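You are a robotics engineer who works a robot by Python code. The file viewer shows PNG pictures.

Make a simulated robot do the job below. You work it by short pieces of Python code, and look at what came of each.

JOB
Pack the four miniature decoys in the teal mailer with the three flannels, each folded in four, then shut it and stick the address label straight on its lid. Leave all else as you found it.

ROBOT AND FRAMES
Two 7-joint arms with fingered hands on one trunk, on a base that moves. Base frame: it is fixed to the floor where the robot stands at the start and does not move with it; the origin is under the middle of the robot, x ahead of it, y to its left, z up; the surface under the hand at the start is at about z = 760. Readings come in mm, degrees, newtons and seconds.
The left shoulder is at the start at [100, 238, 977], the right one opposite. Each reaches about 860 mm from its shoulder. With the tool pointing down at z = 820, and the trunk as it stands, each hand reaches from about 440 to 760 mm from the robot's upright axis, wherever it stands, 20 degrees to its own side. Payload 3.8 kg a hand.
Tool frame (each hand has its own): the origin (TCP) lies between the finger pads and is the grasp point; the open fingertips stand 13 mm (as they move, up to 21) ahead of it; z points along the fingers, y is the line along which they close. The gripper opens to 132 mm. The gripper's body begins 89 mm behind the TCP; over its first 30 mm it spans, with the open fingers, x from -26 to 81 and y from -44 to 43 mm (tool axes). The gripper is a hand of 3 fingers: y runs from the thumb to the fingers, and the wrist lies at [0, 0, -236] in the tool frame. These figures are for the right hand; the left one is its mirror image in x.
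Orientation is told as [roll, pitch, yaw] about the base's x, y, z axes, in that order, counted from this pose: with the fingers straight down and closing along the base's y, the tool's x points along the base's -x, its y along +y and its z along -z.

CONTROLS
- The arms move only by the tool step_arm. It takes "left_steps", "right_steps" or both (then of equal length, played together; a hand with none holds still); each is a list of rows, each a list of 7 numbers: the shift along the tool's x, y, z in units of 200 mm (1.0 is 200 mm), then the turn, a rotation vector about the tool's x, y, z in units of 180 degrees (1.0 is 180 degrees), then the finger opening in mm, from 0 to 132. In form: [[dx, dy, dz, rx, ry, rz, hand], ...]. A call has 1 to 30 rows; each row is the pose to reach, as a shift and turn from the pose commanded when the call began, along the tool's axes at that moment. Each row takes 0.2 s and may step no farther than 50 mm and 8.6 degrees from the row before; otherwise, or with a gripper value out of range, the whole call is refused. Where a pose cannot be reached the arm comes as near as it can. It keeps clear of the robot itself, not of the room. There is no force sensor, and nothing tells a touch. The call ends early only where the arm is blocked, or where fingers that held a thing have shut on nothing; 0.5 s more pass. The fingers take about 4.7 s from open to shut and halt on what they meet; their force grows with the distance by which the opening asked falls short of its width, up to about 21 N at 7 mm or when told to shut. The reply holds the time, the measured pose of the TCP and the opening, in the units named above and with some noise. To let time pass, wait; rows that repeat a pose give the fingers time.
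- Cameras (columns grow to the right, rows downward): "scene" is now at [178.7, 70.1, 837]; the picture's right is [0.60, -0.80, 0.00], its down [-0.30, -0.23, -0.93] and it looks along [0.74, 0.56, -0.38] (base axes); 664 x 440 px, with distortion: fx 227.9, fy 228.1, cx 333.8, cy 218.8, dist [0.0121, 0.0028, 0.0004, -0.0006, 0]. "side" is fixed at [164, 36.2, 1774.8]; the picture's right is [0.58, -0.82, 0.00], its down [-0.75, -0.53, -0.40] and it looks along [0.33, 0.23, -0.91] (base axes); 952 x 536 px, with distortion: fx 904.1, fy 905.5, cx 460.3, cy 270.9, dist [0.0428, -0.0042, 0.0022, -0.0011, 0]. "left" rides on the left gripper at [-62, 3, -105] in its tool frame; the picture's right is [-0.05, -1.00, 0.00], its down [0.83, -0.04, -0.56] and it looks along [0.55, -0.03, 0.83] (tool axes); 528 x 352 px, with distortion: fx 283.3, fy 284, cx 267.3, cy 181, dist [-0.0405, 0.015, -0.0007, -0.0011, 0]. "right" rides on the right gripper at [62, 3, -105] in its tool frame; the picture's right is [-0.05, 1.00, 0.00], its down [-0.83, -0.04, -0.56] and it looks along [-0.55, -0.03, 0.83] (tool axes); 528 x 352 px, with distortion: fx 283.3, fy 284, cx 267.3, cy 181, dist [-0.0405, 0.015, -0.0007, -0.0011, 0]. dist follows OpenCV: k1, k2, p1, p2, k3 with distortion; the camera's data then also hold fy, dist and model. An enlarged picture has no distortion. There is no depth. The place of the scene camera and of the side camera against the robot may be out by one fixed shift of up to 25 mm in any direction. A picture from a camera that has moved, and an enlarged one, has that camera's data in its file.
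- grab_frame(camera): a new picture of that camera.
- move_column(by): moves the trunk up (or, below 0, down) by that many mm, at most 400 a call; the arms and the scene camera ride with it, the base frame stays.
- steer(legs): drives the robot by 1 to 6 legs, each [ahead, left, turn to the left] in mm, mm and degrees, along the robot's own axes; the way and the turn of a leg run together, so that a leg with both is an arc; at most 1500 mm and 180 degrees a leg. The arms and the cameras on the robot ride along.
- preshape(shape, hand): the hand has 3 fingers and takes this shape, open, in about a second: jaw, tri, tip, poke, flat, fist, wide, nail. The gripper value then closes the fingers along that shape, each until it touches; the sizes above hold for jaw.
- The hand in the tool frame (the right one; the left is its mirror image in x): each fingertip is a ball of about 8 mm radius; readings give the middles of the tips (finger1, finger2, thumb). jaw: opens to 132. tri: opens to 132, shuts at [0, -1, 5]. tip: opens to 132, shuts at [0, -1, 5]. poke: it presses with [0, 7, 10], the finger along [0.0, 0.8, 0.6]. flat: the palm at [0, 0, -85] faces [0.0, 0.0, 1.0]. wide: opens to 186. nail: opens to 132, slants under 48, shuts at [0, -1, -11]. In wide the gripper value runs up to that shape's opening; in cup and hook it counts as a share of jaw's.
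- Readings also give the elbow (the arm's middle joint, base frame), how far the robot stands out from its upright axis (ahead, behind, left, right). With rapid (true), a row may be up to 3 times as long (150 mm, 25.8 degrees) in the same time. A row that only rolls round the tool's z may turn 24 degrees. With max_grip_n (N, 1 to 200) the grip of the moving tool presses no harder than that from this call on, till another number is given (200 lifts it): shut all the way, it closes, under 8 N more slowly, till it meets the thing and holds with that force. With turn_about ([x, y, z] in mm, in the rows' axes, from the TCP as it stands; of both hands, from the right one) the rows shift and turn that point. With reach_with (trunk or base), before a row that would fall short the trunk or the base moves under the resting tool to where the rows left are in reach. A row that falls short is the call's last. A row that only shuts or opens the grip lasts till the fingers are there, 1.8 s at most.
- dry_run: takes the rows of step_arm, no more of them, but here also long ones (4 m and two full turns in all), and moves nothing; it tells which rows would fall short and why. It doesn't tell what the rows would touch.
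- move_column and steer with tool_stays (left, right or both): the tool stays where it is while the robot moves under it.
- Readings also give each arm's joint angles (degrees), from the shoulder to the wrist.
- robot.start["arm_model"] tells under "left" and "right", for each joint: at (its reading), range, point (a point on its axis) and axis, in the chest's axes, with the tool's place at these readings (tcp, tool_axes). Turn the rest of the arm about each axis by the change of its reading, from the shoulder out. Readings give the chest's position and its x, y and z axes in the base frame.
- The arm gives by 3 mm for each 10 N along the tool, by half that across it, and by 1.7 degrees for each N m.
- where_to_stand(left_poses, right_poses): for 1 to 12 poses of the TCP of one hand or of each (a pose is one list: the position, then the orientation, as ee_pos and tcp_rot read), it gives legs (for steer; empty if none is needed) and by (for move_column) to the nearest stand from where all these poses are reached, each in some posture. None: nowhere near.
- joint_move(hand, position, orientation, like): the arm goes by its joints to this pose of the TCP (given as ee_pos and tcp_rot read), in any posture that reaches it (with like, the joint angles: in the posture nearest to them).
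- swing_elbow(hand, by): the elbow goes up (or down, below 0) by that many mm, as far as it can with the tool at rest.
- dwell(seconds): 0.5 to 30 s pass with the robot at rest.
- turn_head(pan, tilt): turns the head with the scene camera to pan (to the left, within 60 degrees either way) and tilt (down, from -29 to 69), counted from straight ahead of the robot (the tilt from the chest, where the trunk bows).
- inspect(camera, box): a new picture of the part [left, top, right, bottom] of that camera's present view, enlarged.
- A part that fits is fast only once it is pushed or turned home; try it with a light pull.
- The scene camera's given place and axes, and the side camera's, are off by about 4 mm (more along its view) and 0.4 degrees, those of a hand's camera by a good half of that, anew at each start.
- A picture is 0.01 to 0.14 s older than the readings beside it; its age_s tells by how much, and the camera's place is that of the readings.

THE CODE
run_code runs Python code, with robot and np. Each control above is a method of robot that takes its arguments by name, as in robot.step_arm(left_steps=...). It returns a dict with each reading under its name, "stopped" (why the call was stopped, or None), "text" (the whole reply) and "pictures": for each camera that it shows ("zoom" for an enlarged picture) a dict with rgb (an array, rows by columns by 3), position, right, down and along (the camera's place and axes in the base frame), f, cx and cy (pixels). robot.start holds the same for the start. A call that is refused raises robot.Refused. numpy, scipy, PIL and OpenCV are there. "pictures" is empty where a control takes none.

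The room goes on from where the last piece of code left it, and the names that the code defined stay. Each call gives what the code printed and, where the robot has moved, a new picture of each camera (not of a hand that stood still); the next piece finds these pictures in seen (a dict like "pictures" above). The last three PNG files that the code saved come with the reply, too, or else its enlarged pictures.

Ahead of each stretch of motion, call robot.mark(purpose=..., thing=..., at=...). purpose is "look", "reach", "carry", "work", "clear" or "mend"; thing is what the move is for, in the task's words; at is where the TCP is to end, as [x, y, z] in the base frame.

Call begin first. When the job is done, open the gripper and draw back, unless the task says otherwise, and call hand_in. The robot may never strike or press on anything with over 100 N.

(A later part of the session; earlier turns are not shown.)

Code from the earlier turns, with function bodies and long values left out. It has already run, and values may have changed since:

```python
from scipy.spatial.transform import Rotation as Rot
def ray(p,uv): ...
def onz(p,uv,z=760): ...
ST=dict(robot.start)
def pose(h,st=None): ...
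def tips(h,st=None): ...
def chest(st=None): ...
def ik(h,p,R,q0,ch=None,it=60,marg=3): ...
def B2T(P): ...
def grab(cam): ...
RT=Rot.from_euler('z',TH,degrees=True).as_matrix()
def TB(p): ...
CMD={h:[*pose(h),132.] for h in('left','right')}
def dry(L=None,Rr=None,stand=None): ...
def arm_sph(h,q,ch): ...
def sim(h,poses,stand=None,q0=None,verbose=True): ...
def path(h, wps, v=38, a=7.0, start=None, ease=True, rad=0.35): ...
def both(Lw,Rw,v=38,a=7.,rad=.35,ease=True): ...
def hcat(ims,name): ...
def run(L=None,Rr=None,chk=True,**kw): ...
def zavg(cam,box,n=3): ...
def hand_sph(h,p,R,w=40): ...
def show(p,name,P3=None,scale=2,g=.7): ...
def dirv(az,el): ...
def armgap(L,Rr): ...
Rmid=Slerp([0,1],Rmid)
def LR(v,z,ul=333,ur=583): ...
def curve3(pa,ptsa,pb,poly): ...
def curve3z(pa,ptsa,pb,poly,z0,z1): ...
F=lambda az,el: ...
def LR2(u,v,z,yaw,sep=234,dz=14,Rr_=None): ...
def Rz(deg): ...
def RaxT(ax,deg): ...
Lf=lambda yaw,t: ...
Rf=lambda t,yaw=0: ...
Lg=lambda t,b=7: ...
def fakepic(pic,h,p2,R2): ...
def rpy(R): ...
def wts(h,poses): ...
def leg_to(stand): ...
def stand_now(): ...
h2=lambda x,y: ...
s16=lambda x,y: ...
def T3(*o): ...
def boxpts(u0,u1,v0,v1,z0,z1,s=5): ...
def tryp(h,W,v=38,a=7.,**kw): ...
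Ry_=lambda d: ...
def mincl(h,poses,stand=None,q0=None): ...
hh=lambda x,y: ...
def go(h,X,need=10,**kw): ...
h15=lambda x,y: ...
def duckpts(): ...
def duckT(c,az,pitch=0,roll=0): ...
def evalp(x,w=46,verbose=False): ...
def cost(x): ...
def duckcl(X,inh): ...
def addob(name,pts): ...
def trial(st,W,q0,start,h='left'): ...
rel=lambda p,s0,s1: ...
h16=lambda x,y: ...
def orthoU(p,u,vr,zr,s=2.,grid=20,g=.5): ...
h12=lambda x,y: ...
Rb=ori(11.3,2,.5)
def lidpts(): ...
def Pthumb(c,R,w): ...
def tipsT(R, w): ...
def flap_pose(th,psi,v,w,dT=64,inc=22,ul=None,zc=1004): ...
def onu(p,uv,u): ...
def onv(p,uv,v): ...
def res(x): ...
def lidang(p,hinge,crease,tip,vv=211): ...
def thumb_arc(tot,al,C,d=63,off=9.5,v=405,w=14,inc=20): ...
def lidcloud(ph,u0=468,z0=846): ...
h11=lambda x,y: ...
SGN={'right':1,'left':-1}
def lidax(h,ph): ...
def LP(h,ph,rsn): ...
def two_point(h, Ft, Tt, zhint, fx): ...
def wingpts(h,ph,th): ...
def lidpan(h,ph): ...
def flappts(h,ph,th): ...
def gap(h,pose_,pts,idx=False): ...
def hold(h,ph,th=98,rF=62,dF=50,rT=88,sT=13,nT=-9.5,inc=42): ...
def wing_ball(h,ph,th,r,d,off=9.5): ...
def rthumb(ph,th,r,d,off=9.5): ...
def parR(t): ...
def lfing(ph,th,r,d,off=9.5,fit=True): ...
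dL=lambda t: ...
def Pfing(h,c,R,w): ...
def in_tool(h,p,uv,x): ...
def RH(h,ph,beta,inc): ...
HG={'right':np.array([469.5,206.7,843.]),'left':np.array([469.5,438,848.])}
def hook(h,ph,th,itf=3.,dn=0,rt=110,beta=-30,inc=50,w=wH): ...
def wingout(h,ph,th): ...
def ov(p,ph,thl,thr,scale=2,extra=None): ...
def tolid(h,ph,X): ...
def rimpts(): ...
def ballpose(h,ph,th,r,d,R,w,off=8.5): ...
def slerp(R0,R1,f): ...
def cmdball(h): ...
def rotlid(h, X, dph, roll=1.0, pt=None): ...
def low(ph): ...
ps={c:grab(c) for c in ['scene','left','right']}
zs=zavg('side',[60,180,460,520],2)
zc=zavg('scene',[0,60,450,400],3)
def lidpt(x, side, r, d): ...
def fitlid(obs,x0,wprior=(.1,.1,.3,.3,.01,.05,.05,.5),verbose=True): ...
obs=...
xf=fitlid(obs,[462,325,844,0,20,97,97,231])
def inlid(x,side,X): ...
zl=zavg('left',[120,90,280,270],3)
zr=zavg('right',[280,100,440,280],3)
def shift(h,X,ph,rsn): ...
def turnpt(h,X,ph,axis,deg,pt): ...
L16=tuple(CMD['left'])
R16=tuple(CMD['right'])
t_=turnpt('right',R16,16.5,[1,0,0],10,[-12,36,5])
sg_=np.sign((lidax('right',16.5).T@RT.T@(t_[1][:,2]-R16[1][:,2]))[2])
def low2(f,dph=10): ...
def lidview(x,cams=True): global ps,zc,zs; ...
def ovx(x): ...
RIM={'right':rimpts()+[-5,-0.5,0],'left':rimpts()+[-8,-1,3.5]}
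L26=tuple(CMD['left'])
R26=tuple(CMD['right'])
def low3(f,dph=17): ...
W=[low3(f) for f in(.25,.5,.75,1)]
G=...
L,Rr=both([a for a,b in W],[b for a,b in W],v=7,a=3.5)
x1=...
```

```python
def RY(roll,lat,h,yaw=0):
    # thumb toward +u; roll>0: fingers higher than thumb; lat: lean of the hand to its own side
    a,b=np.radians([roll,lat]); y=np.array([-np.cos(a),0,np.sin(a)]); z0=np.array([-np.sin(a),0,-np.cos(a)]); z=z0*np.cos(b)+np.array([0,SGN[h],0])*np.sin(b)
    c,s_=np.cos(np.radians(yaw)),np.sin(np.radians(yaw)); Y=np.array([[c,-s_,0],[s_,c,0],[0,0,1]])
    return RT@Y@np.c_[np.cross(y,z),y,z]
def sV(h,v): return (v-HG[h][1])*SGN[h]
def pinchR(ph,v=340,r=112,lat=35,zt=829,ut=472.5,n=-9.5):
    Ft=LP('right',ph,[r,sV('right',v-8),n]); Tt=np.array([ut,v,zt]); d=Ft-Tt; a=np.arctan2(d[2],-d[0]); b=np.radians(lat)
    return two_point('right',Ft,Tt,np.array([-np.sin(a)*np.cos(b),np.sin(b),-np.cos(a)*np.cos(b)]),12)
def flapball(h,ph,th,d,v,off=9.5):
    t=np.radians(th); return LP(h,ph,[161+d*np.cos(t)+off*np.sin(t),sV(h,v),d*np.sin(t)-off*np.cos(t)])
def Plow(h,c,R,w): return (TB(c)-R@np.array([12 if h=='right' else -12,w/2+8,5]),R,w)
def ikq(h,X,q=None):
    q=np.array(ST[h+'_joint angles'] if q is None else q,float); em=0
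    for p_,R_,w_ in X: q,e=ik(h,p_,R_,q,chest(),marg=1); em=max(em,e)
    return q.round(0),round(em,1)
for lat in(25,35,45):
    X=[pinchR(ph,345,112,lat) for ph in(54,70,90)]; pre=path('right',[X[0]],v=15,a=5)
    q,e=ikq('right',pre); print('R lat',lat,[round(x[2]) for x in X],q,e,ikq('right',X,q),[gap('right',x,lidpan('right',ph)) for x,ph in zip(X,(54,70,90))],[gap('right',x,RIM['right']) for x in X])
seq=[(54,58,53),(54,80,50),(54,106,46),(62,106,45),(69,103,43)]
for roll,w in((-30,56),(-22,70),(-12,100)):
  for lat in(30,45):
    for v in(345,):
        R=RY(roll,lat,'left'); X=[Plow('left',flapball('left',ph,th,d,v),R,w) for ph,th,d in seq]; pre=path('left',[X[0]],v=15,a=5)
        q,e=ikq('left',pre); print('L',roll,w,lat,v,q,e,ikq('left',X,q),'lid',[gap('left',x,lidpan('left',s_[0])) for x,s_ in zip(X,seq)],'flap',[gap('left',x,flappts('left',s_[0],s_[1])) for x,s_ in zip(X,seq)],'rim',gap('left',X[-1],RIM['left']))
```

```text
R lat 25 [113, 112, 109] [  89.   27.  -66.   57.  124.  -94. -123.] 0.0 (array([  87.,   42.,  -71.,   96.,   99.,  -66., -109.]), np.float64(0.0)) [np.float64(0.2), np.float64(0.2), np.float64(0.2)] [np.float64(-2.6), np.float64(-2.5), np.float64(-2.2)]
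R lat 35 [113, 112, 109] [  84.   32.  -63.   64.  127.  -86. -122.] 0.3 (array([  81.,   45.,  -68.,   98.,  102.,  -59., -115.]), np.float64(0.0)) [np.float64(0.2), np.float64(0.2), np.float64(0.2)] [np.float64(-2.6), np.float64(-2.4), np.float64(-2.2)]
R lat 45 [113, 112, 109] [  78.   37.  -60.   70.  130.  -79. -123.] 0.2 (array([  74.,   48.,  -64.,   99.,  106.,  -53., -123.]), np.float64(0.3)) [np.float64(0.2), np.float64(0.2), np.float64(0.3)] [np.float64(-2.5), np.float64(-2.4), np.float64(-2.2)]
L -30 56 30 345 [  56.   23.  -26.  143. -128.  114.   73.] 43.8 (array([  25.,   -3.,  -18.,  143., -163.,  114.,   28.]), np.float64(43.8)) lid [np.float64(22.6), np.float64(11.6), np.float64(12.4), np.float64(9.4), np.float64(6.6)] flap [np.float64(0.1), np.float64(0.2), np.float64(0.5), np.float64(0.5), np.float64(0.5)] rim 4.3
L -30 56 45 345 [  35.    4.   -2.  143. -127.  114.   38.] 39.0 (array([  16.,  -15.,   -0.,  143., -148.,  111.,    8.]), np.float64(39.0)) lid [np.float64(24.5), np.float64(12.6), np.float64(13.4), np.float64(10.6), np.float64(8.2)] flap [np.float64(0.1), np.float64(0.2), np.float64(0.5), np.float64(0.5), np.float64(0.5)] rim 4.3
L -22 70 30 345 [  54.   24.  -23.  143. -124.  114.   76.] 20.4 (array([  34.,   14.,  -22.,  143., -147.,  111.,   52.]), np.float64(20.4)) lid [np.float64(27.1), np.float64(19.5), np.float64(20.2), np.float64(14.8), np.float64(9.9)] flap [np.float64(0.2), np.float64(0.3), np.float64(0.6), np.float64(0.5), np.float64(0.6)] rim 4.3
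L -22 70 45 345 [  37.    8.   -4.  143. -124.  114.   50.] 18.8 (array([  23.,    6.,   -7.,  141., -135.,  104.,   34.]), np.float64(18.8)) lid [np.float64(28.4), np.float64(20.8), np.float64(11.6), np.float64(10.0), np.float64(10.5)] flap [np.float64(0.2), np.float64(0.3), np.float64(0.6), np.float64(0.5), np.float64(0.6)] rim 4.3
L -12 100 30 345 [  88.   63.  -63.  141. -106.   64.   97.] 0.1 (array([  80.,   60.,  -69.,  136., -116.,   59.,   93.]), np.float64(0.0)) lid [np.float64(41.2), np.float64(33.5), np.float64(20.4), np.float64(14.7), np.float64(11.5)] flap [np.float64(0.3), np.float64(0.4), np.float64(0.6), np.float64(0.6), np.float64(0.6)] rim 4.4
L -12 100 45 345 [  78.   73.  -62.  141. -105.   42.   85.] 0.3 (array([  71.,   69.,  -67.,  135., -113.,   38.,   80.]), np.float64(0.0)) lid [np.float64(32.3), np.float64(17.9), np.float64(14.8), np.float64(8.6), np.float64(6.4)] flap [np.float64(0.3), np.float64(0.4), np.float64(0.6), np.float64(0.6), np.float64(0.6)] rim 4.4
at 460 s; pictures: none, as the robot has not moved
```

```python
def two(h,X):
    p,R,w=X; return [B2T(p+R@np.array([x,w/2+8,5])) for x in(-12,12)]+[B2T(p+R@np.array([0,-(w/2+8.6),4]))]
def flapoff(h,ph,th,c):
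    t=np.radians(th); l=tolid(h,ph,c)[0]; a=l[0]-161; return round(a*np.cos(t)+l[2]*np.sin(t),1),round(a*np.sin(t)-l[2]*np.cos(t),1)
seq=[(54,58,62),(54,80,59),(54,106,55),(60,106,55),(67,104,54)]
PR=[pinchR(s_[0],300,112,38) for s_ in seq]
qR,_=ikq('right',path('right',[PR[0]],v=15,a=5))
def arm2(l,ql,r_,qr):
    ch=chest(); ql,_=ik('left',l[0],l[1],ql,ch,marg=1); qr,_=ik('right',r_[0],r_[1],qr,ch,marg=1)
    A_=np.vstack([hand_sph('left',*l),arm_sph('left',ql,ch)]);B_=np.vstack([hand_sph('right',*r_),arm_sph('right',qr,ch)])
    return round((np.linalg.norm(A_[:,None,:3]-B_[None,:,:3],axis=2)-A_[:,None,3]-B_[None,:,3]).min())
for rolls,lat,yaw,w in(((4,0,-3,-6,-9),25,10,100),((6,2,-2,-6,-9),20,8,100),((6,2,-2,-6,-9),30,14,100),((6,2,-2,-6,-9),15,6,95)):
    v=362
    X=[Plow('left',flapball('left',ph,th,d,v),RY(ro,lat,'left',yaw),w) for (ph,th,d),ro in zip(seq,rolls)]; pre=path('left',[X[0]],v=15,a=5)
    q,e=ikq('left',pre); print('L',rolls,lat,yaw,q,e,ikq('left',X,q),[ikq('left',X[:i+1],q)[0][3] for i in range(5)],'\n   lid',[float(gap('left',x,lidpan('left',s_[0]))) for x,s_ in zip(X,seq)],'flap',[float(gap('left',x,flappts('left',s_[0],s_[1]))) for x,s_ in zip(X,seq)],'rim',gap('left',X[-1],RIM['left']),'arms',[arm2(a,q,b,qR) for a,b in zip(X,PR)])
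    print('   2nd finger',[tuple(map(float,flapoff('left',s_[0],s_[1],two('left',x)[1]))) for x,s_ in zip(X,seq)],'thumb',two('left',X[2])[2].round(0))
print(qR,[x[2] for x in PR],np.round(two('right',PR[0])))
```

```text
L (4, 0, -3, -6, -9) 25 10 [ 89.  65. -66. 134. -91.  64. 100.] 0.3 (array([  84.,   62.,  -73.,  137., -117.,   64.,  106.]), np.float64(0.0)) [np.float64(134.0), np.float64(135.0), np.float64(132.0), np.float64(135.0), np.float64(137.0)] 
   lid [9.1, 6.7, 12.4, 7.7, 2.0] flap [0.2, 0.4, 0.5, 0.3, -0.1] rim -1.0 arms [45, 48, 57, 58, 60]
   2nd finger [(54.1, 17.2), (49.2, 14.2), (44.4, 9.9), (44.6, 9.3), (43.8, 8.9)] thumb [418. 372. 903.]
L (6, 2, -2, -6, -9) 20 8 [ 92.  61. -68. 130. -87.  69.  97.] 0.1 (array([  88.,   58.,  -75.,  135., -114.,   68.,  106.]), np.float64(0.0)) [np.float64(130.0), np.float64(131.0), np.float64(129.0), np.float64(133.0), np.float64(135.0)] 
   lid [5.0, 2.9, 10.2, 7.0, 1.2] flap [0.2, 0.4, 0.5, 0.3, -0.0] rim -1.0 arms [41, 45, 53, 54, 55]
   2nd finger [(55.2, 15.6), (50.8, 13.0), (46.3, 9.6), (46.5, 9.3), (45.7, 8.9)] thumb [419. 367. 900.]
L (6, 2, -2, -6, -9) 30 14 [ 85.  70. -65. 137. -92.  58. 101.] 0.3 (array([  80.,   65.,  -71.,  140., -123.,   60.,  110.]), np.float64(0.0)) [np.float64(137.0), np.float64(137.0), np.float64(135.0), np.float64(138.0), np.float64(140.0)] 
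   lid [5.9, 3.7, 11.0, 8.0, 2.4] flap [0.2, 0.4, 0.3, -0.3, -0.8] rim -1.0 arms [54, 57, 64, 65, 67]
   2nd finger [(51.7, 18.2), (46.8, 14.4), (42.1, 9.3), (42.5, 8.7), (41.8, 8.2)] thumb [417. 381. 902.]
L (6, 2, -2, -6, -9) 15 6 [ 95.  57. -69. 128. -85.  74.  97.] 0.1 (array([  91.,   55.,  -77.,  133., -112.,   73.,  106.]), np.float64(0.0)) [np.float64(128.0), np.float64(128.0), np.float64(127.0), np.float64(131.0), np.float64(133.0)] 
   lid [1.9, -0.6, 6.5, 3.4, -2.1] flap [0.2, 0.4, 0.5, 0.4, 0.1] rim -1.0 arms [36, 39, 46, 47, 48]
   2nd finger [(56.8, 14.1), (52.8, 12.1), (48.4, 9.5), (48.6, 9.3), (47.7, 9.0)] thumb [414. 362. 899.]
[  80.   40.  -62.   69.  129.  -86. -125.] [np.float64(113.4196066189511), np.float64(113.4196066189511), np.float64(113.4196066189511), np.float64(113.12089963241576), np.float64(112.560407154231)] [[386. 311. 926.]
 [375. 292. 916.]
 [472. 300. 829.]]
at 460 s; pictures: none, as the robot has not moved
```

```python
L43=tuple(CMD['left']); R43=tuple(CMD['right']); TH=[0,-36.6,4]
t_=turnpt('left',L43,43.5,[1,0,0],10,TH); f0=lambda X: tolid('left',43.5,two('left',X)[1])[0]
sgl=-np.sign(f0(t_)[1]-f0(L43)[1]); print(sgl)
def Lrel(b,dph,back):
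    X=turnpt('left',L43,43.5,[1,0,0],sgl*b,TH); X=shift('left',X,43.5,[-np.radians(dph+back)*8,np.radians(b)*8,0])
    return rotlid('left',X,dph,-back/dph if dph else 0,TH) if dph else X
def rotlid(h,X,dph,roll=1.,pt=None):
    Q=RT@lidax(h,dph)@lidax(h,0).T@RT.T; H=TB(HG[h]); p,R,w=X
    pt=np.zeros(3) if pt is None else np.array(pt,float)
    c=H+Q@(p+R@pt-H); R2=Rot.from_rotvec(Rot.from_matrix(Q).as_rotvec()*roll).as_matrix()@R; return (c-R2@pt,R2,w)
La=[Lrel(3,0,0),Lrel(7,0,0),Lrel(11,1,1),Lrel(13,4,3),Lrel(14,7,5),Lrel(14,9.5,6)]
for X,ph in zip(La,(43.5,43.5,44.5,47.5,50.5,53)): print(np.round([tolid('left',ph,c)[0] for c in two('left',X)]).tolist(),gap('left',X,RIM['left']),gap('left',X,wingpts('left',ph,90)),gap('left',X,lidpan('left',ph)))
Ra=[shift('right',R43,43.5,[0,-3.7,0]),shift('right',R43,43.5,[0,-8.6,0]),shift('right',R43,43.5,[1.5,-15,-1.5])]
Pf=pinchR(54,318,112,38)
def offs(X,d,w=None): return (X[0]+TB(d),X[1],X[2] if w is None else w)
Pp=offs(Pf,[7,0,12],121)
Rmid=slerp(R43[1],Pf[1],.55)
wps=[(TB([402,150,888]),Rmid,95),offs(Pf,[8,-125,26],121),offs(Pf,[8,-45,24],121),Pp]
Rb=path('right',wps,v=22,a=5,start=Ra[-1],ease=True)
Rr=Ra+Rb; print(len(Rr),[round(x[2]) for x in Rr])
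lidall=np.vstack([lidpan('right',54),wingpts('right',54,90)])
print([float(gap('right',x,lidall)) for x in Rb]); print([float(gap('right',x,RIM['right'])) for x in Rr])
L=La+[La[-1]]*(len(Rr)-len(La)); sim('left',La); sim('right',Rr); armgap(L,Rr); print(dry(L,Rr)['text'][:100])
```

```text
Traceback (most recent call last):
  File "code303", line 3, in <module>
    sgl=-np.sign(f0(t_)[1]-f0(L43)[1]); print(sgl)
                 ~~^^^^
  File "code303", line 2, in <lambda>
    t_=turnpt('left',L43,43.5,[1,0,0],10,TH); f0=lambda X: tolid('left',43.5,two('left',X)[1])[0]
                                                                             ~~~^^^^^^^^^^
  File "code302", line 2, in two
    p,R,w=X; return [B2T(p+R@np.array([x,w/2+8,5])) for x in(-12,12)]+[B2T(p+R@np.array([0,-(w/2+8.6),4]))]
                     ~~~^^^^^^^^^^^^^^^^^^^^^^^^^^^
  File "code8", line 41, in B2T
    P=np.array(P,float);c,s=np.cos(np.radians(TH)),np.sin(np.radians(TH)); return np.stack([c*P[...,0]+s*P[...,1],-s*P[...,0]+c*P[...,1],P[...,2]],-1)
                                                                                  ~~~~~~~~^^^^^^^^^^^^^^^^^^^^^^^^^^^^^^^^^^^^^^^^^^^^^^^^^^^^^^^^^^^^
ValueError: all input arrays must have the same shape
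at 460 s; pictures: none, as the robot has not moved
```

```python
THB=[0,-36.6,4]; TH=float(np.degrees(np.arctan2(RT[1,0],RT[0,0]))); print(TH,B2T(TB([100,200,300])),B2T(pose('left')[0]))
t_=turnpt('left',L43,43.5,[1,0,0],10,THB); f0=lambda X: tolid('left',43.5,two('left',X)[1])[0]
sgl=-np.sign(f0(t_)[1]-f0(L43)[1]); print(sgl)
def Lrel(b,dph,back):
    X=turnpt('left',L43,43.5,[1,0,0],sgl*b,THB); X=shift('left',X,43.5,[-np.radians(dph+back)*8,np.radians(b)*8,0])
    return rotlid('left',X,dph,-back/dph,THB) if dph else X
def rotlid(h,X,dph,roll=1.,pt=None):
    Q=RT@lidax(h,dph)@lidax(h,0).T@RT.T; H=TB(HG[h]); p,R,w=X
    pt=np.zeros(3) if pt is None else np.array(pt,float)
    c=H+Q@(p+R@pt-H); R2=Rot.from_rotvec(Rot.from_matrix(Q).as_rotvec()*roll).as_matrix()@R; return (c-R2@pt,R2,w)
La=[Lrel(3,0,0),Lrel(7,0,0),Lrel(11,1,1),Lrel(13,4,3),Lrel(14,7,5),Lrel(14,9.5,6)]
for X,ph in zip(La,(43.5,43.5,44.5,47.5,50.5,53)): print(np.round([tolid('left',ph,c)[0] for c in two('left',X)]).tolist(),gap('left',X,RIM['left']),gap('left',X,wingpts('left',ph,90)),gap('left',X,lidpan('left',ph)))
Ra=[shift('right',R43,43.5,[0,-3.7,0]),shift('right',R43,43.5,[0,-8.6,0]),shift('right',R43,43.5,[1.5,-15,-1.5])]
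Pf=pinchR(54,318,112,38)
def offs(X,d,w=None): return (X[0]+TB(d),X[1],X[2] if w is None else w)
Pp=offs(Pf,[7,0,12],121)
Rmid=slerp(R43[1],Pf[1],.55)
wps=[(TB([402,150,888]),Rmid,95),offs(Pf,[8,-125,26],121),offs(Pf,[8,-45,24],121),Pp]
Rb=path('right',wps,v=22,a=5,start=Ra[-1],ease=True)
Rr=Ra+Rb; print(len(Rr),[round(x[2]) for x in Rr])
lidall=np.vstack([lidpan('right',54),wingpts('right',54,90)])
print([float(gap('right',x,lidall)) for x in Rb]); print([float(gap('right',x,RIM['right'])) for x in Rr])
L=La+[La[-1]]*(len(Rr)-len(La)); sim('left',La); sim('right',Rr); armgap(L,Rr); print(dry(L,Rr)['text'][:100])
```

```text
15.000000000000002 [100. 200. 300.] [381.55926716 435.27689537 891.3       ]
-1.0
[[76.0, -20.0, 56.0], [93.0, -4.0, 62.0], [80.0, 22.0, -5.0]] 9.3 -4.7 -4.8
[[76.0, -23.0, 52.0], [93.0, -9.0, 60.0], [80.0, 23.0, -5.0]] 13.3 -0.7 -4.9
[[78.0, -26.0, 49.0], [95.0, -12.0, 57.0], [79.0, 23.0, -5.0]] 16.0 3.2 -5.1
[[81.0, -28.0, 47.0], [100.0, -14.0, 55.0], [79.0, 24.0, -5.0]] 16.0 5.1 -5.2
[[85.0, -29.0, 46.0], [104.0, -15.0, 52.0], [78.0, 24.0, -5.0]] 15.4 6.1 -5.3
[[88.0, -29.0, 46.0], [107.0, -15.0, 50.0], [78.0, 24.0, -5.0]] 13.6 6.1 -5.2
20 [56, 56, 56, 95, 95, 95, 95, 95, 95, 121, 121, 121, 121, 121, 121, 121, 121, 121, 121, 121]
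[6.3, 10.9, 15.6, 20.3, 24.1, 25.2, 22.0, 19.2, 22.1, 20.6, 14.0, 14.1, 13.9, 13.3, 12.1, 11.9, 12.0]
[6.5, 9.9, 13.4, 15.7, 25.3, 34.5, 39.1, 40.5, 39.5, 34.4, 26.6, 18.4, 11.3, 9.2, 9.4, 9.1, 8.5, 7.6, 7.2, 7.1]
left ikerr 0.0 head 264 qend [ 79.  79. -70. 125. -81.  50.  10.] {'hbox': (12, 0)}
right ikerr 0.2 head 268 qend [  84.   38.  -65.   67.  132.  -85. -125.] {'hbox': (8, 19), 'hgrey': (44, 14), 'hblack': (30, 19)}
arm gap (76, 19) pinch distance [255, 261, 269, 271, 275, 279, 282, 286, 286, 283, 277, 270, 261, 243, 223, 202, 181, 160, 144, 138]
every row is in reach
left fingertips at the last pose, as now bent (base frame): [[230.0, 545.0, 86
at 460 s; pictures: scene, side
```

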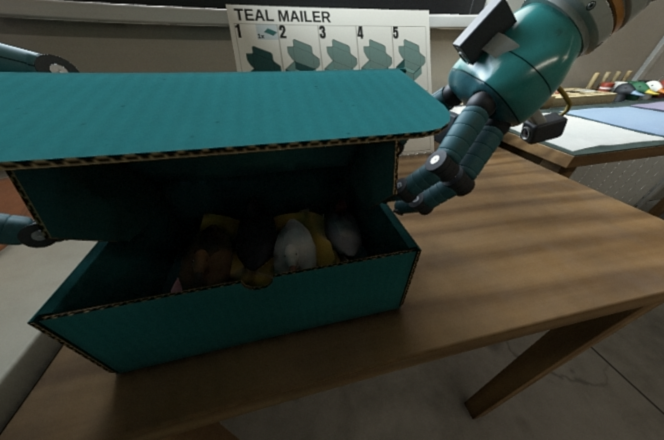

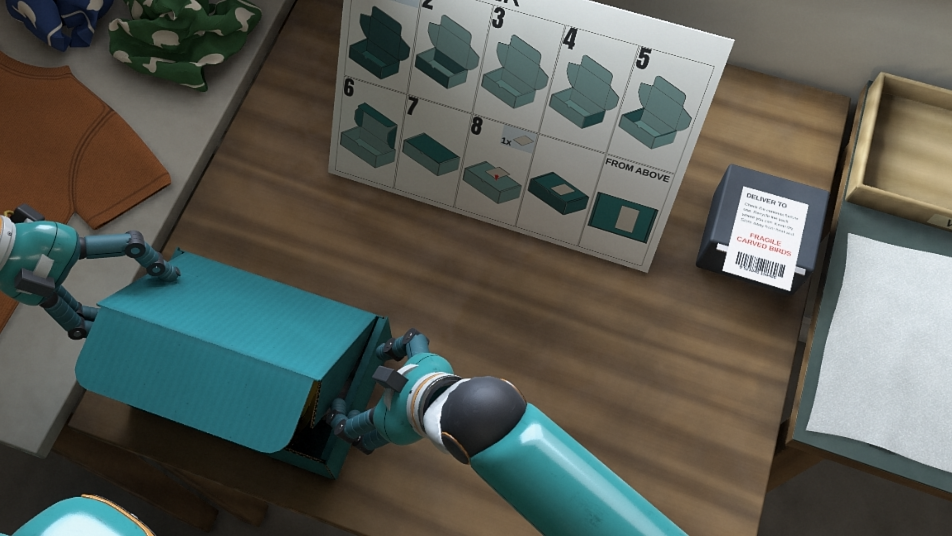

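```python
Rr=Ra+[(p_,R_,121) for p_,R_,w_ in Rb]
robot.mark(purpose='reach',thing='lid and back wall of the teal mailer',at=Rr[-1][0].tolist())
r=run(L,Rr,chk=False)
for h in('left','right'): print(h,ST[h+'_fingertips'])
x1=xf.copy(); x1[4]=54; x1[5]=x1[6]=90; lidview(x1)
```

```text
left at [376.8 439.8 886.5] err [-0.2 -0.4  2.3] ang 0.4 w 55.4 q [78, 79, -69, 126, -82, 50, 10] elb [ 226.  818. 1148.]
right at [435.9 316.7 890. ] err [-0.   0.7  0.2] ang 0.2 w 120.6 q [83, 38, -64, 66, 131, -85, -124] elb [ 337.  -15. 1058.]
left [[-12.0, 35.1, 5.5], [12.4, 35.5, 5.2], [-0.4, -36.4, 5.3]]
right [[11.8, 68.5, 4.6], [-12.8, 68.3, 4.8], [0.0, -69.2, 3.7]]
at 465 s; pictures: scene, right, left, side, a.png, b.png, c.png
```

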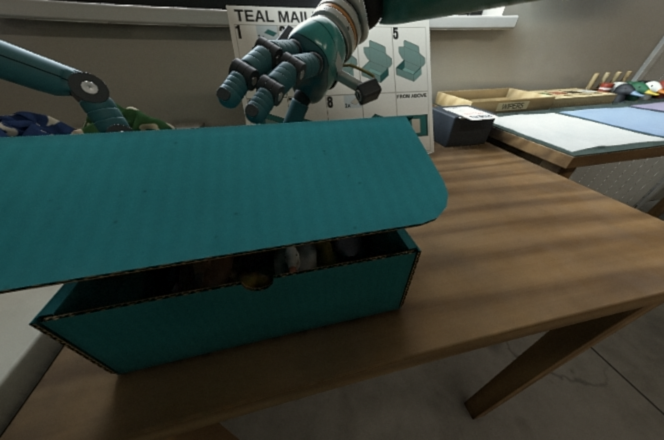

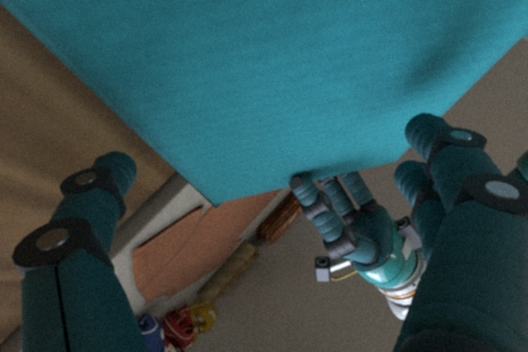

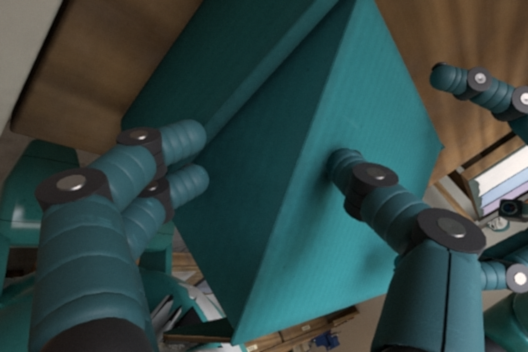

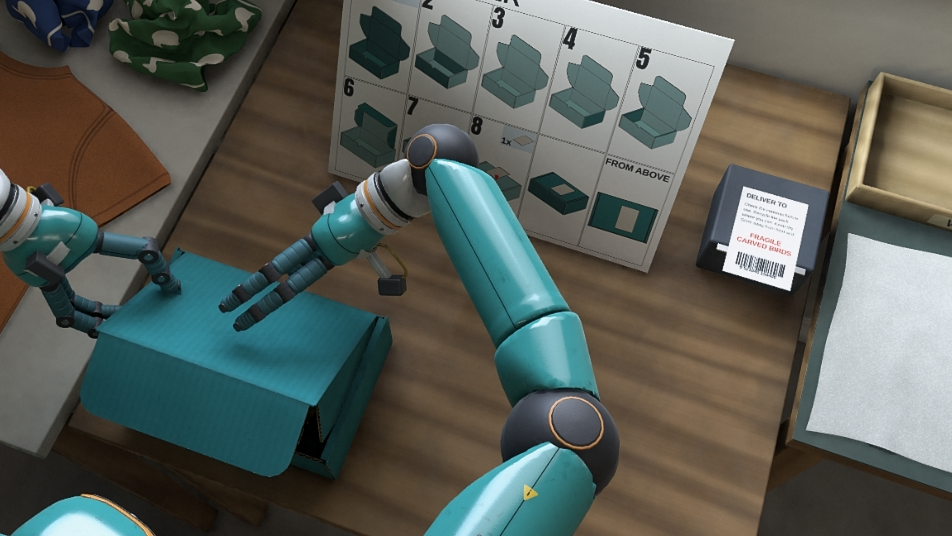

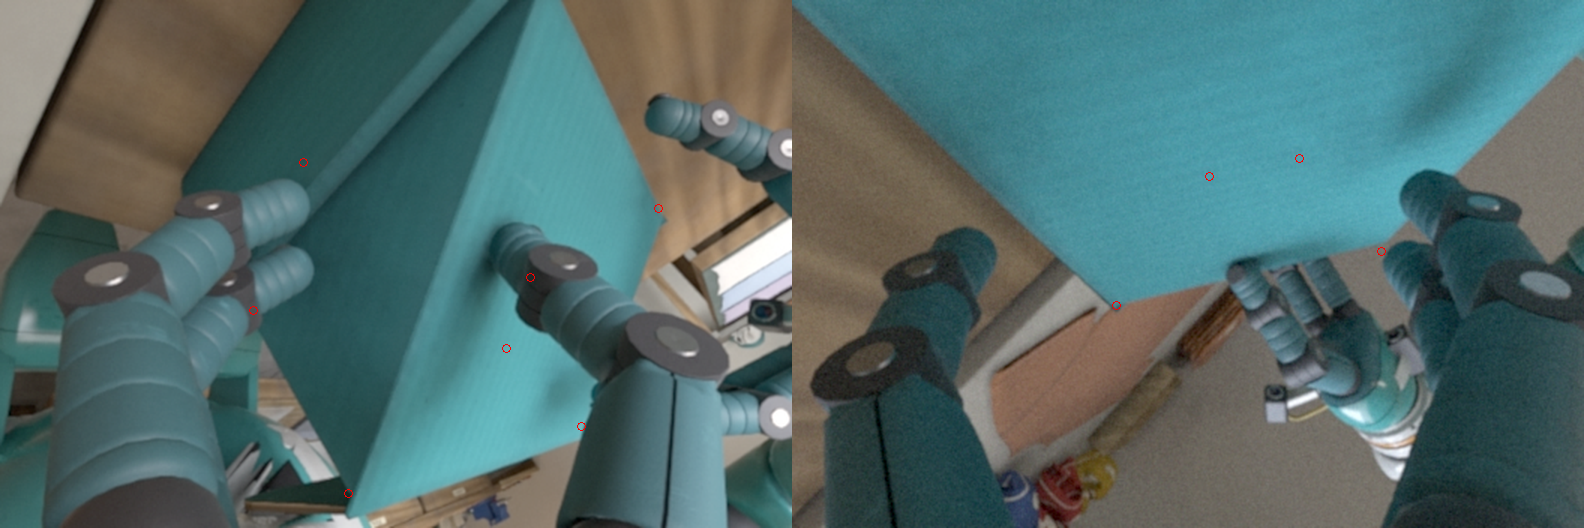

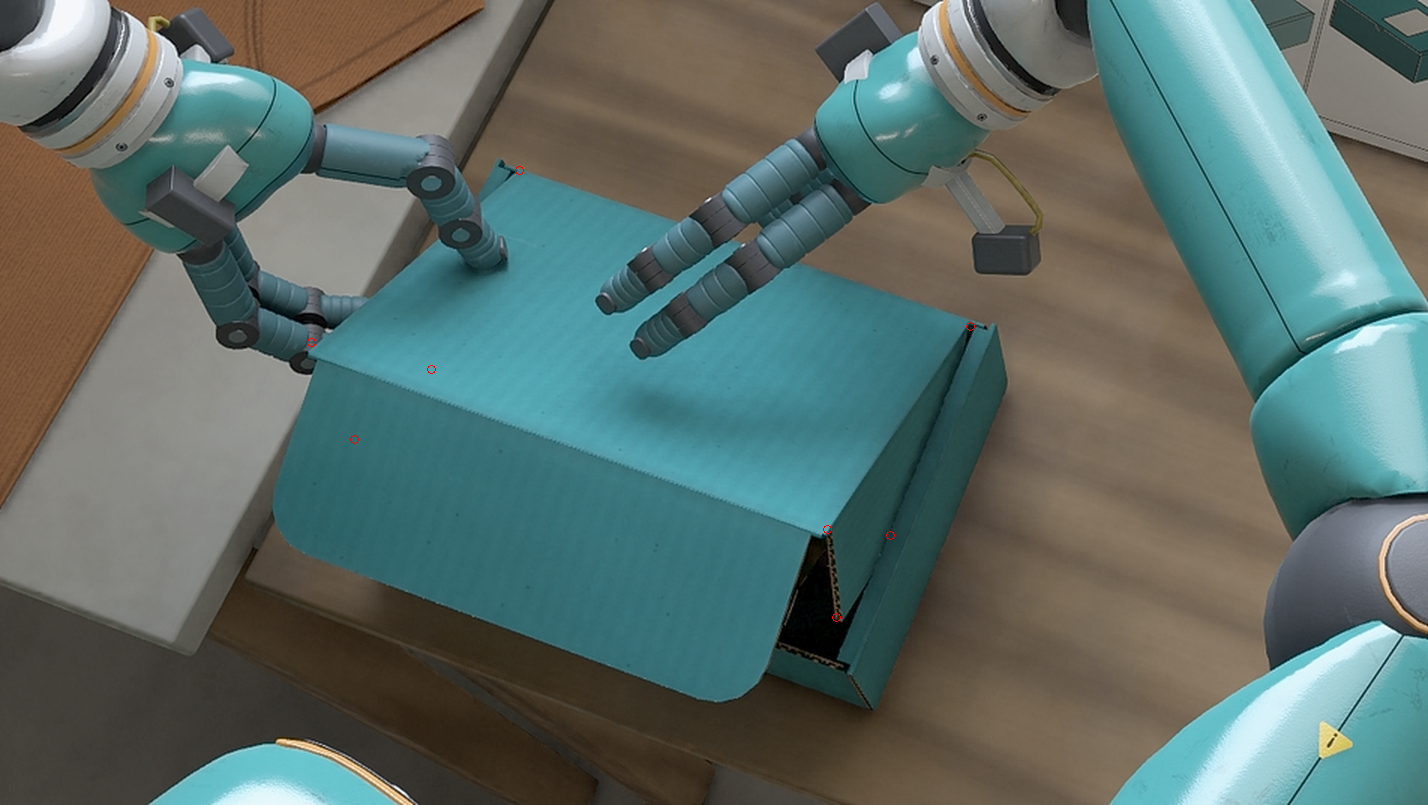

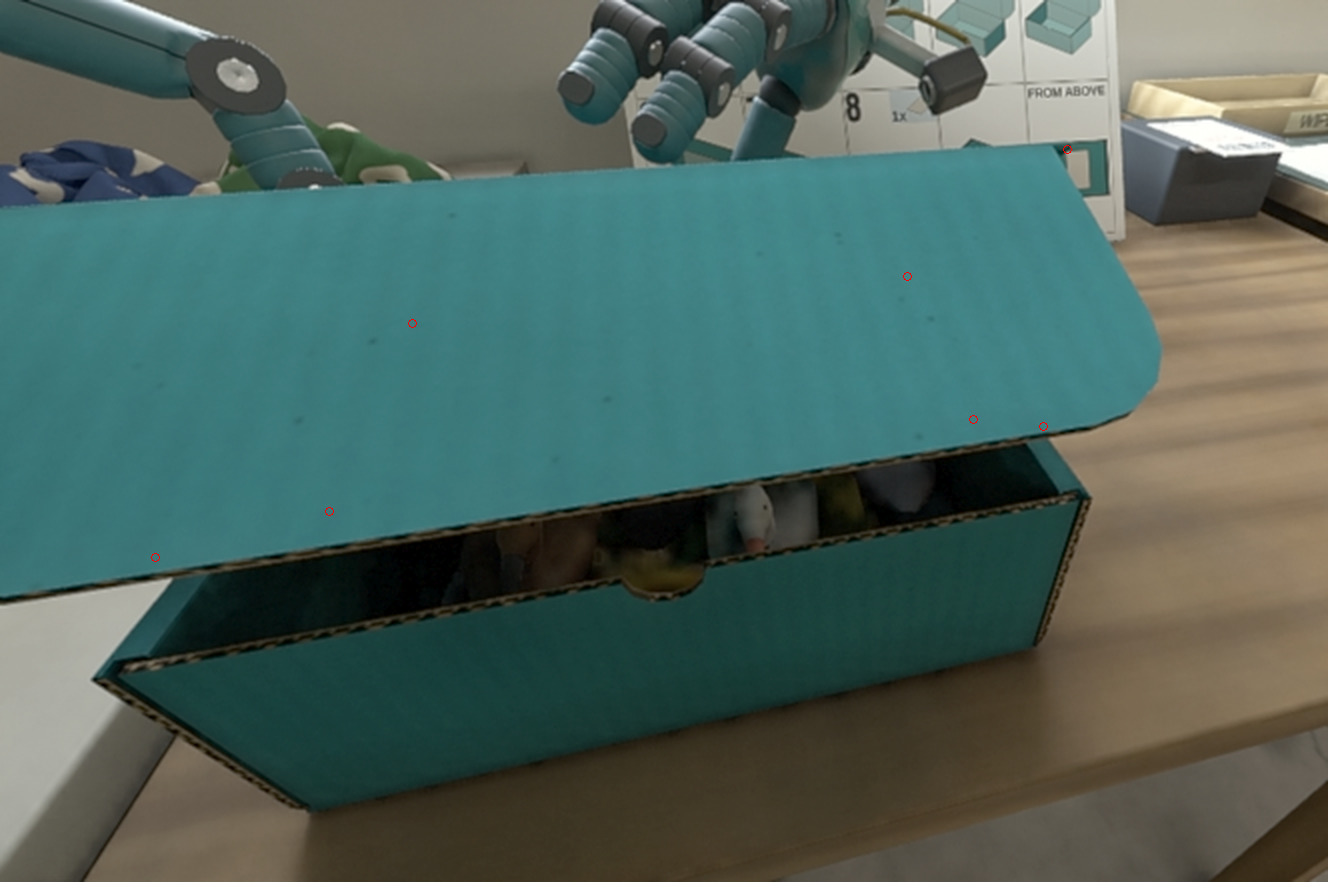

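```python
def plane(p,a,b):
    o,d1=ray(p,a); _,d2=ray(p,b); n=B2T(np.cross(d1,d2)); n/=np.linalg.norm(n); return n,n@B2T(o)
def lineuz(pl,v):
    A=np.array([[n[0],n[2]] for n,c in pl]); b=np.array([c-n[1]*v for n,c in pl]); return np.linalg.lstsq(A,b,rcond=None)[0].round(1)
zr=zavg('right',[0,0,330,220],4); show(zr,'a.png',scale=2)
pR=plane(ps['right'],h15(0,13),h15(312,301)); pS=plane(zs,h15(525,171),h15(968,321)); pL=plane(ps['left'],h15(564,0),h15(663,215))
for v in(230,320,430): print('hinge',v,lineuz([pR,pS],v),lineuz([pR,pL],v),lineuz([pL,pS],v))
cS=plane(zs,h15(316,359),h15(812,535)); cC=plane(zc,hh(0,207),hh(1057,145)); cL=plane(ps['left'],h15(352,517),h15(586,441)); cR=plane(ps['right'],h15(1581-792,57),h15(1456-792,175))
for v in(230,320,430): print('crease',v,lineuz([cS,cC],v),lineuz([cR,cC],v),lineuz([cL,cC],v))
tS=plane(zs,h15(300,552),h15(705,698)); tC=plane(zc,hh(0,598),hh(1090,425))
for v in(230,320,430): print('tip',v,lineuz([tS,tC],v))
for nm,uv in(('FL',(120,665)),('FR',(1078,493))): print(nm,B2T(onz(zc,hh(*uv),844)).round(1))
print(np.round([B2T(t) for t in tips('right')],1))
```

```text
hinge 230 [466.6 828. ] [466.6 825.5] [442.4 901.8]
hinge 320 [464.8 830.5] [464.8 828.1] [441.  903.1]
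hinge 430 [462.6 833.6] [462.6 831.3] [439.3 904.6]
crease 230 [325.2 938.9] [328.9 937.9] [309.5 943.2]
crease 320 [324.1 939. ] [337.1 935.5] [312.6 942.1]
crease 430 [322.7 939.2] [347.2 932.5] [316.5 940.9]
tip 230 [255.7 910.4]
tip 320 [253.9 910.6]
tip 430 [251.8 910.9]
FL [293.3 448.2 844. ]
FR [296.9 201.9 844. ]
[[380.1 310.8 931.3]
 [391.1 330.4 941.5]
 [482.3 318.3 838.6]]
at 465 s; pictures: a.png
```

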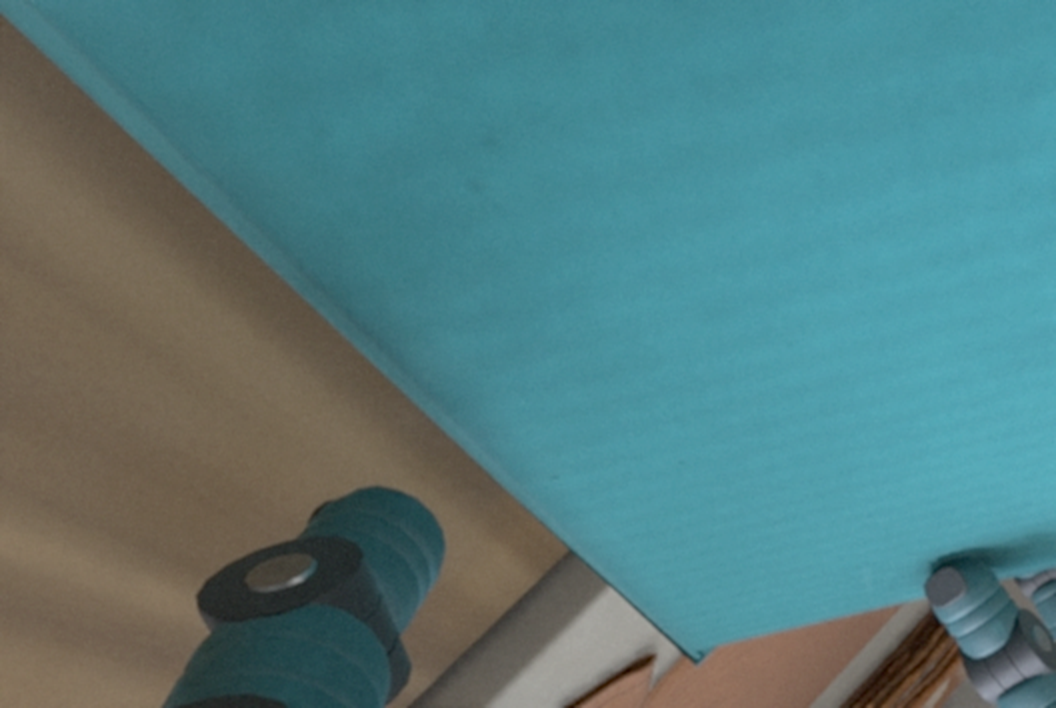

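```python
LC=165.
HG['left']=np.array([459.8,438.5,845.]); HG['right']=np.array([460.5,207.5,842.5])
def flapball(h,ph,th,d,v,off=9.5):
    t=np.radians(th); return LP(h,ph,[LC+d*np.cos(t)+off*np.sin(t),sV(h,v),d*np.sin(t)-off*np.cos(t)])
def flappts(h,ph,th):
    g=np.mgrid[0:76:2.5,0:232:3].reshape(2,-1).T; t=np.radians(th); return HG[h]+np.c_[LC+g[:,0]*np.cos(t),g[:,1],g[:,0]*np.sin(t)]@lidax(h,ph).T
def lidpan(h,ph):
    g=np.mgrid[0:166:3,0:232:3].reshape(2,-1).T; return HG[h]+np.c_[g,np.zeros(len(g))]@lidax(h,ph).T
def flapoff(h,ph,th,c):
    t=np.radians(th); l=tolid(h,ph,c)[0]; a=l[0]-LC; return round(float(a*np.cos(t)+l[2]*np.sin(t)),1),round(float(a*np.sin(t)-l[2]*np.cos(t)),1)
Pf=pinchR(55,318,114,38,828,472.3,-7.5); print(Pf[2])
Ra=path('right',[(Pf[0]+TB([2,0,2.5]),Pf[1],Pf[2]),Pf],v=7,a=3)
L0=tuple(CMD['left'])
def FP(ph,th,d,ro,off=9.5,v=355): return Plow('left',flapball('left',ph,th,d,v,off),RY(ro,20,'left',8),100)
F0=FP(55,57,61,0,off=20)
l1=shift('left',L0,55,[0,-1,-7])
Rm=slerp(L0[1],F0[1],.5)
wps=[(l1[0]+TB([-12,14,28]),slerp(L0[1],F0[1],.15),100),(TB([345,458,958]),slerp(L0[1],F0[1],.6),100),offs(F0,[0,50,14]),F0]
Lb=[shift('left',L0,55,[0,0,-3]),l1]+path('left',wps,v=22,a=5,start=l1)
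ws=[56,56]+[min(100,56+5.6*(i+1)) for i in range(len(Lb)-2)]
allp=np.vstack([lidpan('left',55),wingpts('left',55,90),flappts('left',55,57)])
print(len(Ra),len(Lb),[float(gap('left',(x[0],x[1],w_),allp)) for x,w_ in zip(Lb,ws)])
fold=[(57,61,0),(70,59.5,-1),(83,58,-2),(95,56.3,-3),(107,54.5,-4)]
Lc=path('left',[FP(55,th,d,ro,9.5-2.5*(th-57)/50) for th,d,ro in fold],v=8,a=3,start=F0)
print(len(Lc),[float(gap('left',x,lidpan('left',55))) for x in Lc],[flapoff('left',55,107,c) for c in two('left',Lc[-1])[:2]])
L=[L0]*(len(Ra)-1)+Lb+Lc; Rr=Ra+[Ra[-1]]*(len(L)-len(Ra)); sim('left',L); armgap(L,Rr); print(len(L))
```

```text
115.67801366413994
4 17 [0.6, 4.6, 11.8, 17.8, 18.9, 20.4, 16.6, 14.4, 14.2, 15.6, 15.8, 14.4, 18.7, 20.9, 16.9, 12.6, 10.7]
9 [18.3, 14.4, 11.2, 9.1, 7.9, 8.4, 9.9, 12.1, 12.1] [(54.5, 7.0), (45.9, 7.1)]
left ikerr 0.2 head 142 qend [  95.   59.  -76.  130. -101.   65.  101.] {'hbox': (17, 0)}
arm gap (15, 21) pinch distance [137, 135, 134, 133, 134, 140, 152, 159, 164, 169, 175, 177, 177, 174, 169, 164, 156, 144, 136, 132, 129, 123, 117, 111, 104, 97, 90, 84, 82]
29
at 465 s; pictures: none, as the robot has not moved
```

```python
VR=311; VF=360
Pf=pinchR(55,VR,114,38,828,472.3,-7.5)
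Ra=path('right',[(Pf[0]+TB([2,0,2.5]),Pf[1],Pf[2]),Pf],v=7,a=3)
def FP(ph,th,d,ro,off=9.5,v=VF): return Plow('left',flapball('left',ph,th,d,v,off),RY(ro,20,'left',8),100)
F0=FP(55,57,61,0,off=20)
wps=[(l1[0]+TB([-12,14,28]),slerp(L0[1],F0[1],.15),100),(TB([345,460,958]),slerp(L0[1],F0[1],.6),100),offs(F0,[0,50,14]),F0]
Lb=[shift('left',L0,55,[0,0,-3]),l1]+path('left',wps,v=22,a=5,start=l1)
Lc=path('left',[FP(55,th,d,ro,9.5-2.5*(th-57)/50) for th,d,ro in fold],v=8,a=3,start=F0)
L=[L0]*(len(Ra)-1)+Lb+Lc; Rr=Ra+[Ra[-1]]*(len(L)-len(Ra)); armgap(L,Rr)
robot.mark(purpose='work',thing='front flap of the teal mailer',at=L[-1][0].tolist())
r=run(L,Rr)
for h in('left','right'): print(h,ST[h+'_fingertips'])
x1=xf.copy(); x1[4]=55; x1[5]=x1[6]=90; lidview(x1)
```

```text
arm gap (27, 21) pinch distance [138, 140, 141, 140, 140, 147, 159, 166, 171, 176, 181, 184, 184, 181, 176, 171, 163, 150, 140, 136, 133, 127, 121, 115, 109, 102, 95, 90, 88]
left ikerr 0.2 head 144 qend [  95.   60.  -76.  131. -101.   65.  101.] {'hbox': (17, 0)}
right ikerr 0.1 head 270 qend [  81.   40.  -64.   70.  130.  -83. -125.] {'hbox': (-2, 28), 'hblack': (24, 3)}
left at [357.8 358.7 903.1] err [-1.3  0.2  0.3] ang 0.5 w 101.9 q [95, 60, -76, 131, -100, 65, 100] elb [ 311.  732. 1159.]
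right at [426.7 309.3 876.9] err [0.  0.3 0.5] ang 0.2 w 114.9 q [81, 40, -64, 71, 129, -83, -124] elb [ 331.  -30. 1051.]
left [[-12.2, 59.3, 5.2], [11.9, 59.0, 4.8], [-0.8, -58.6, 4.0]]
right [[11.9, 65.7, 4.7], [-12.1, 66.5, 4.5], [-0.1, -66.9, 4.4]]
at 471 s; pictures: scene, right, left, side, a.png, b.png, c.png
```

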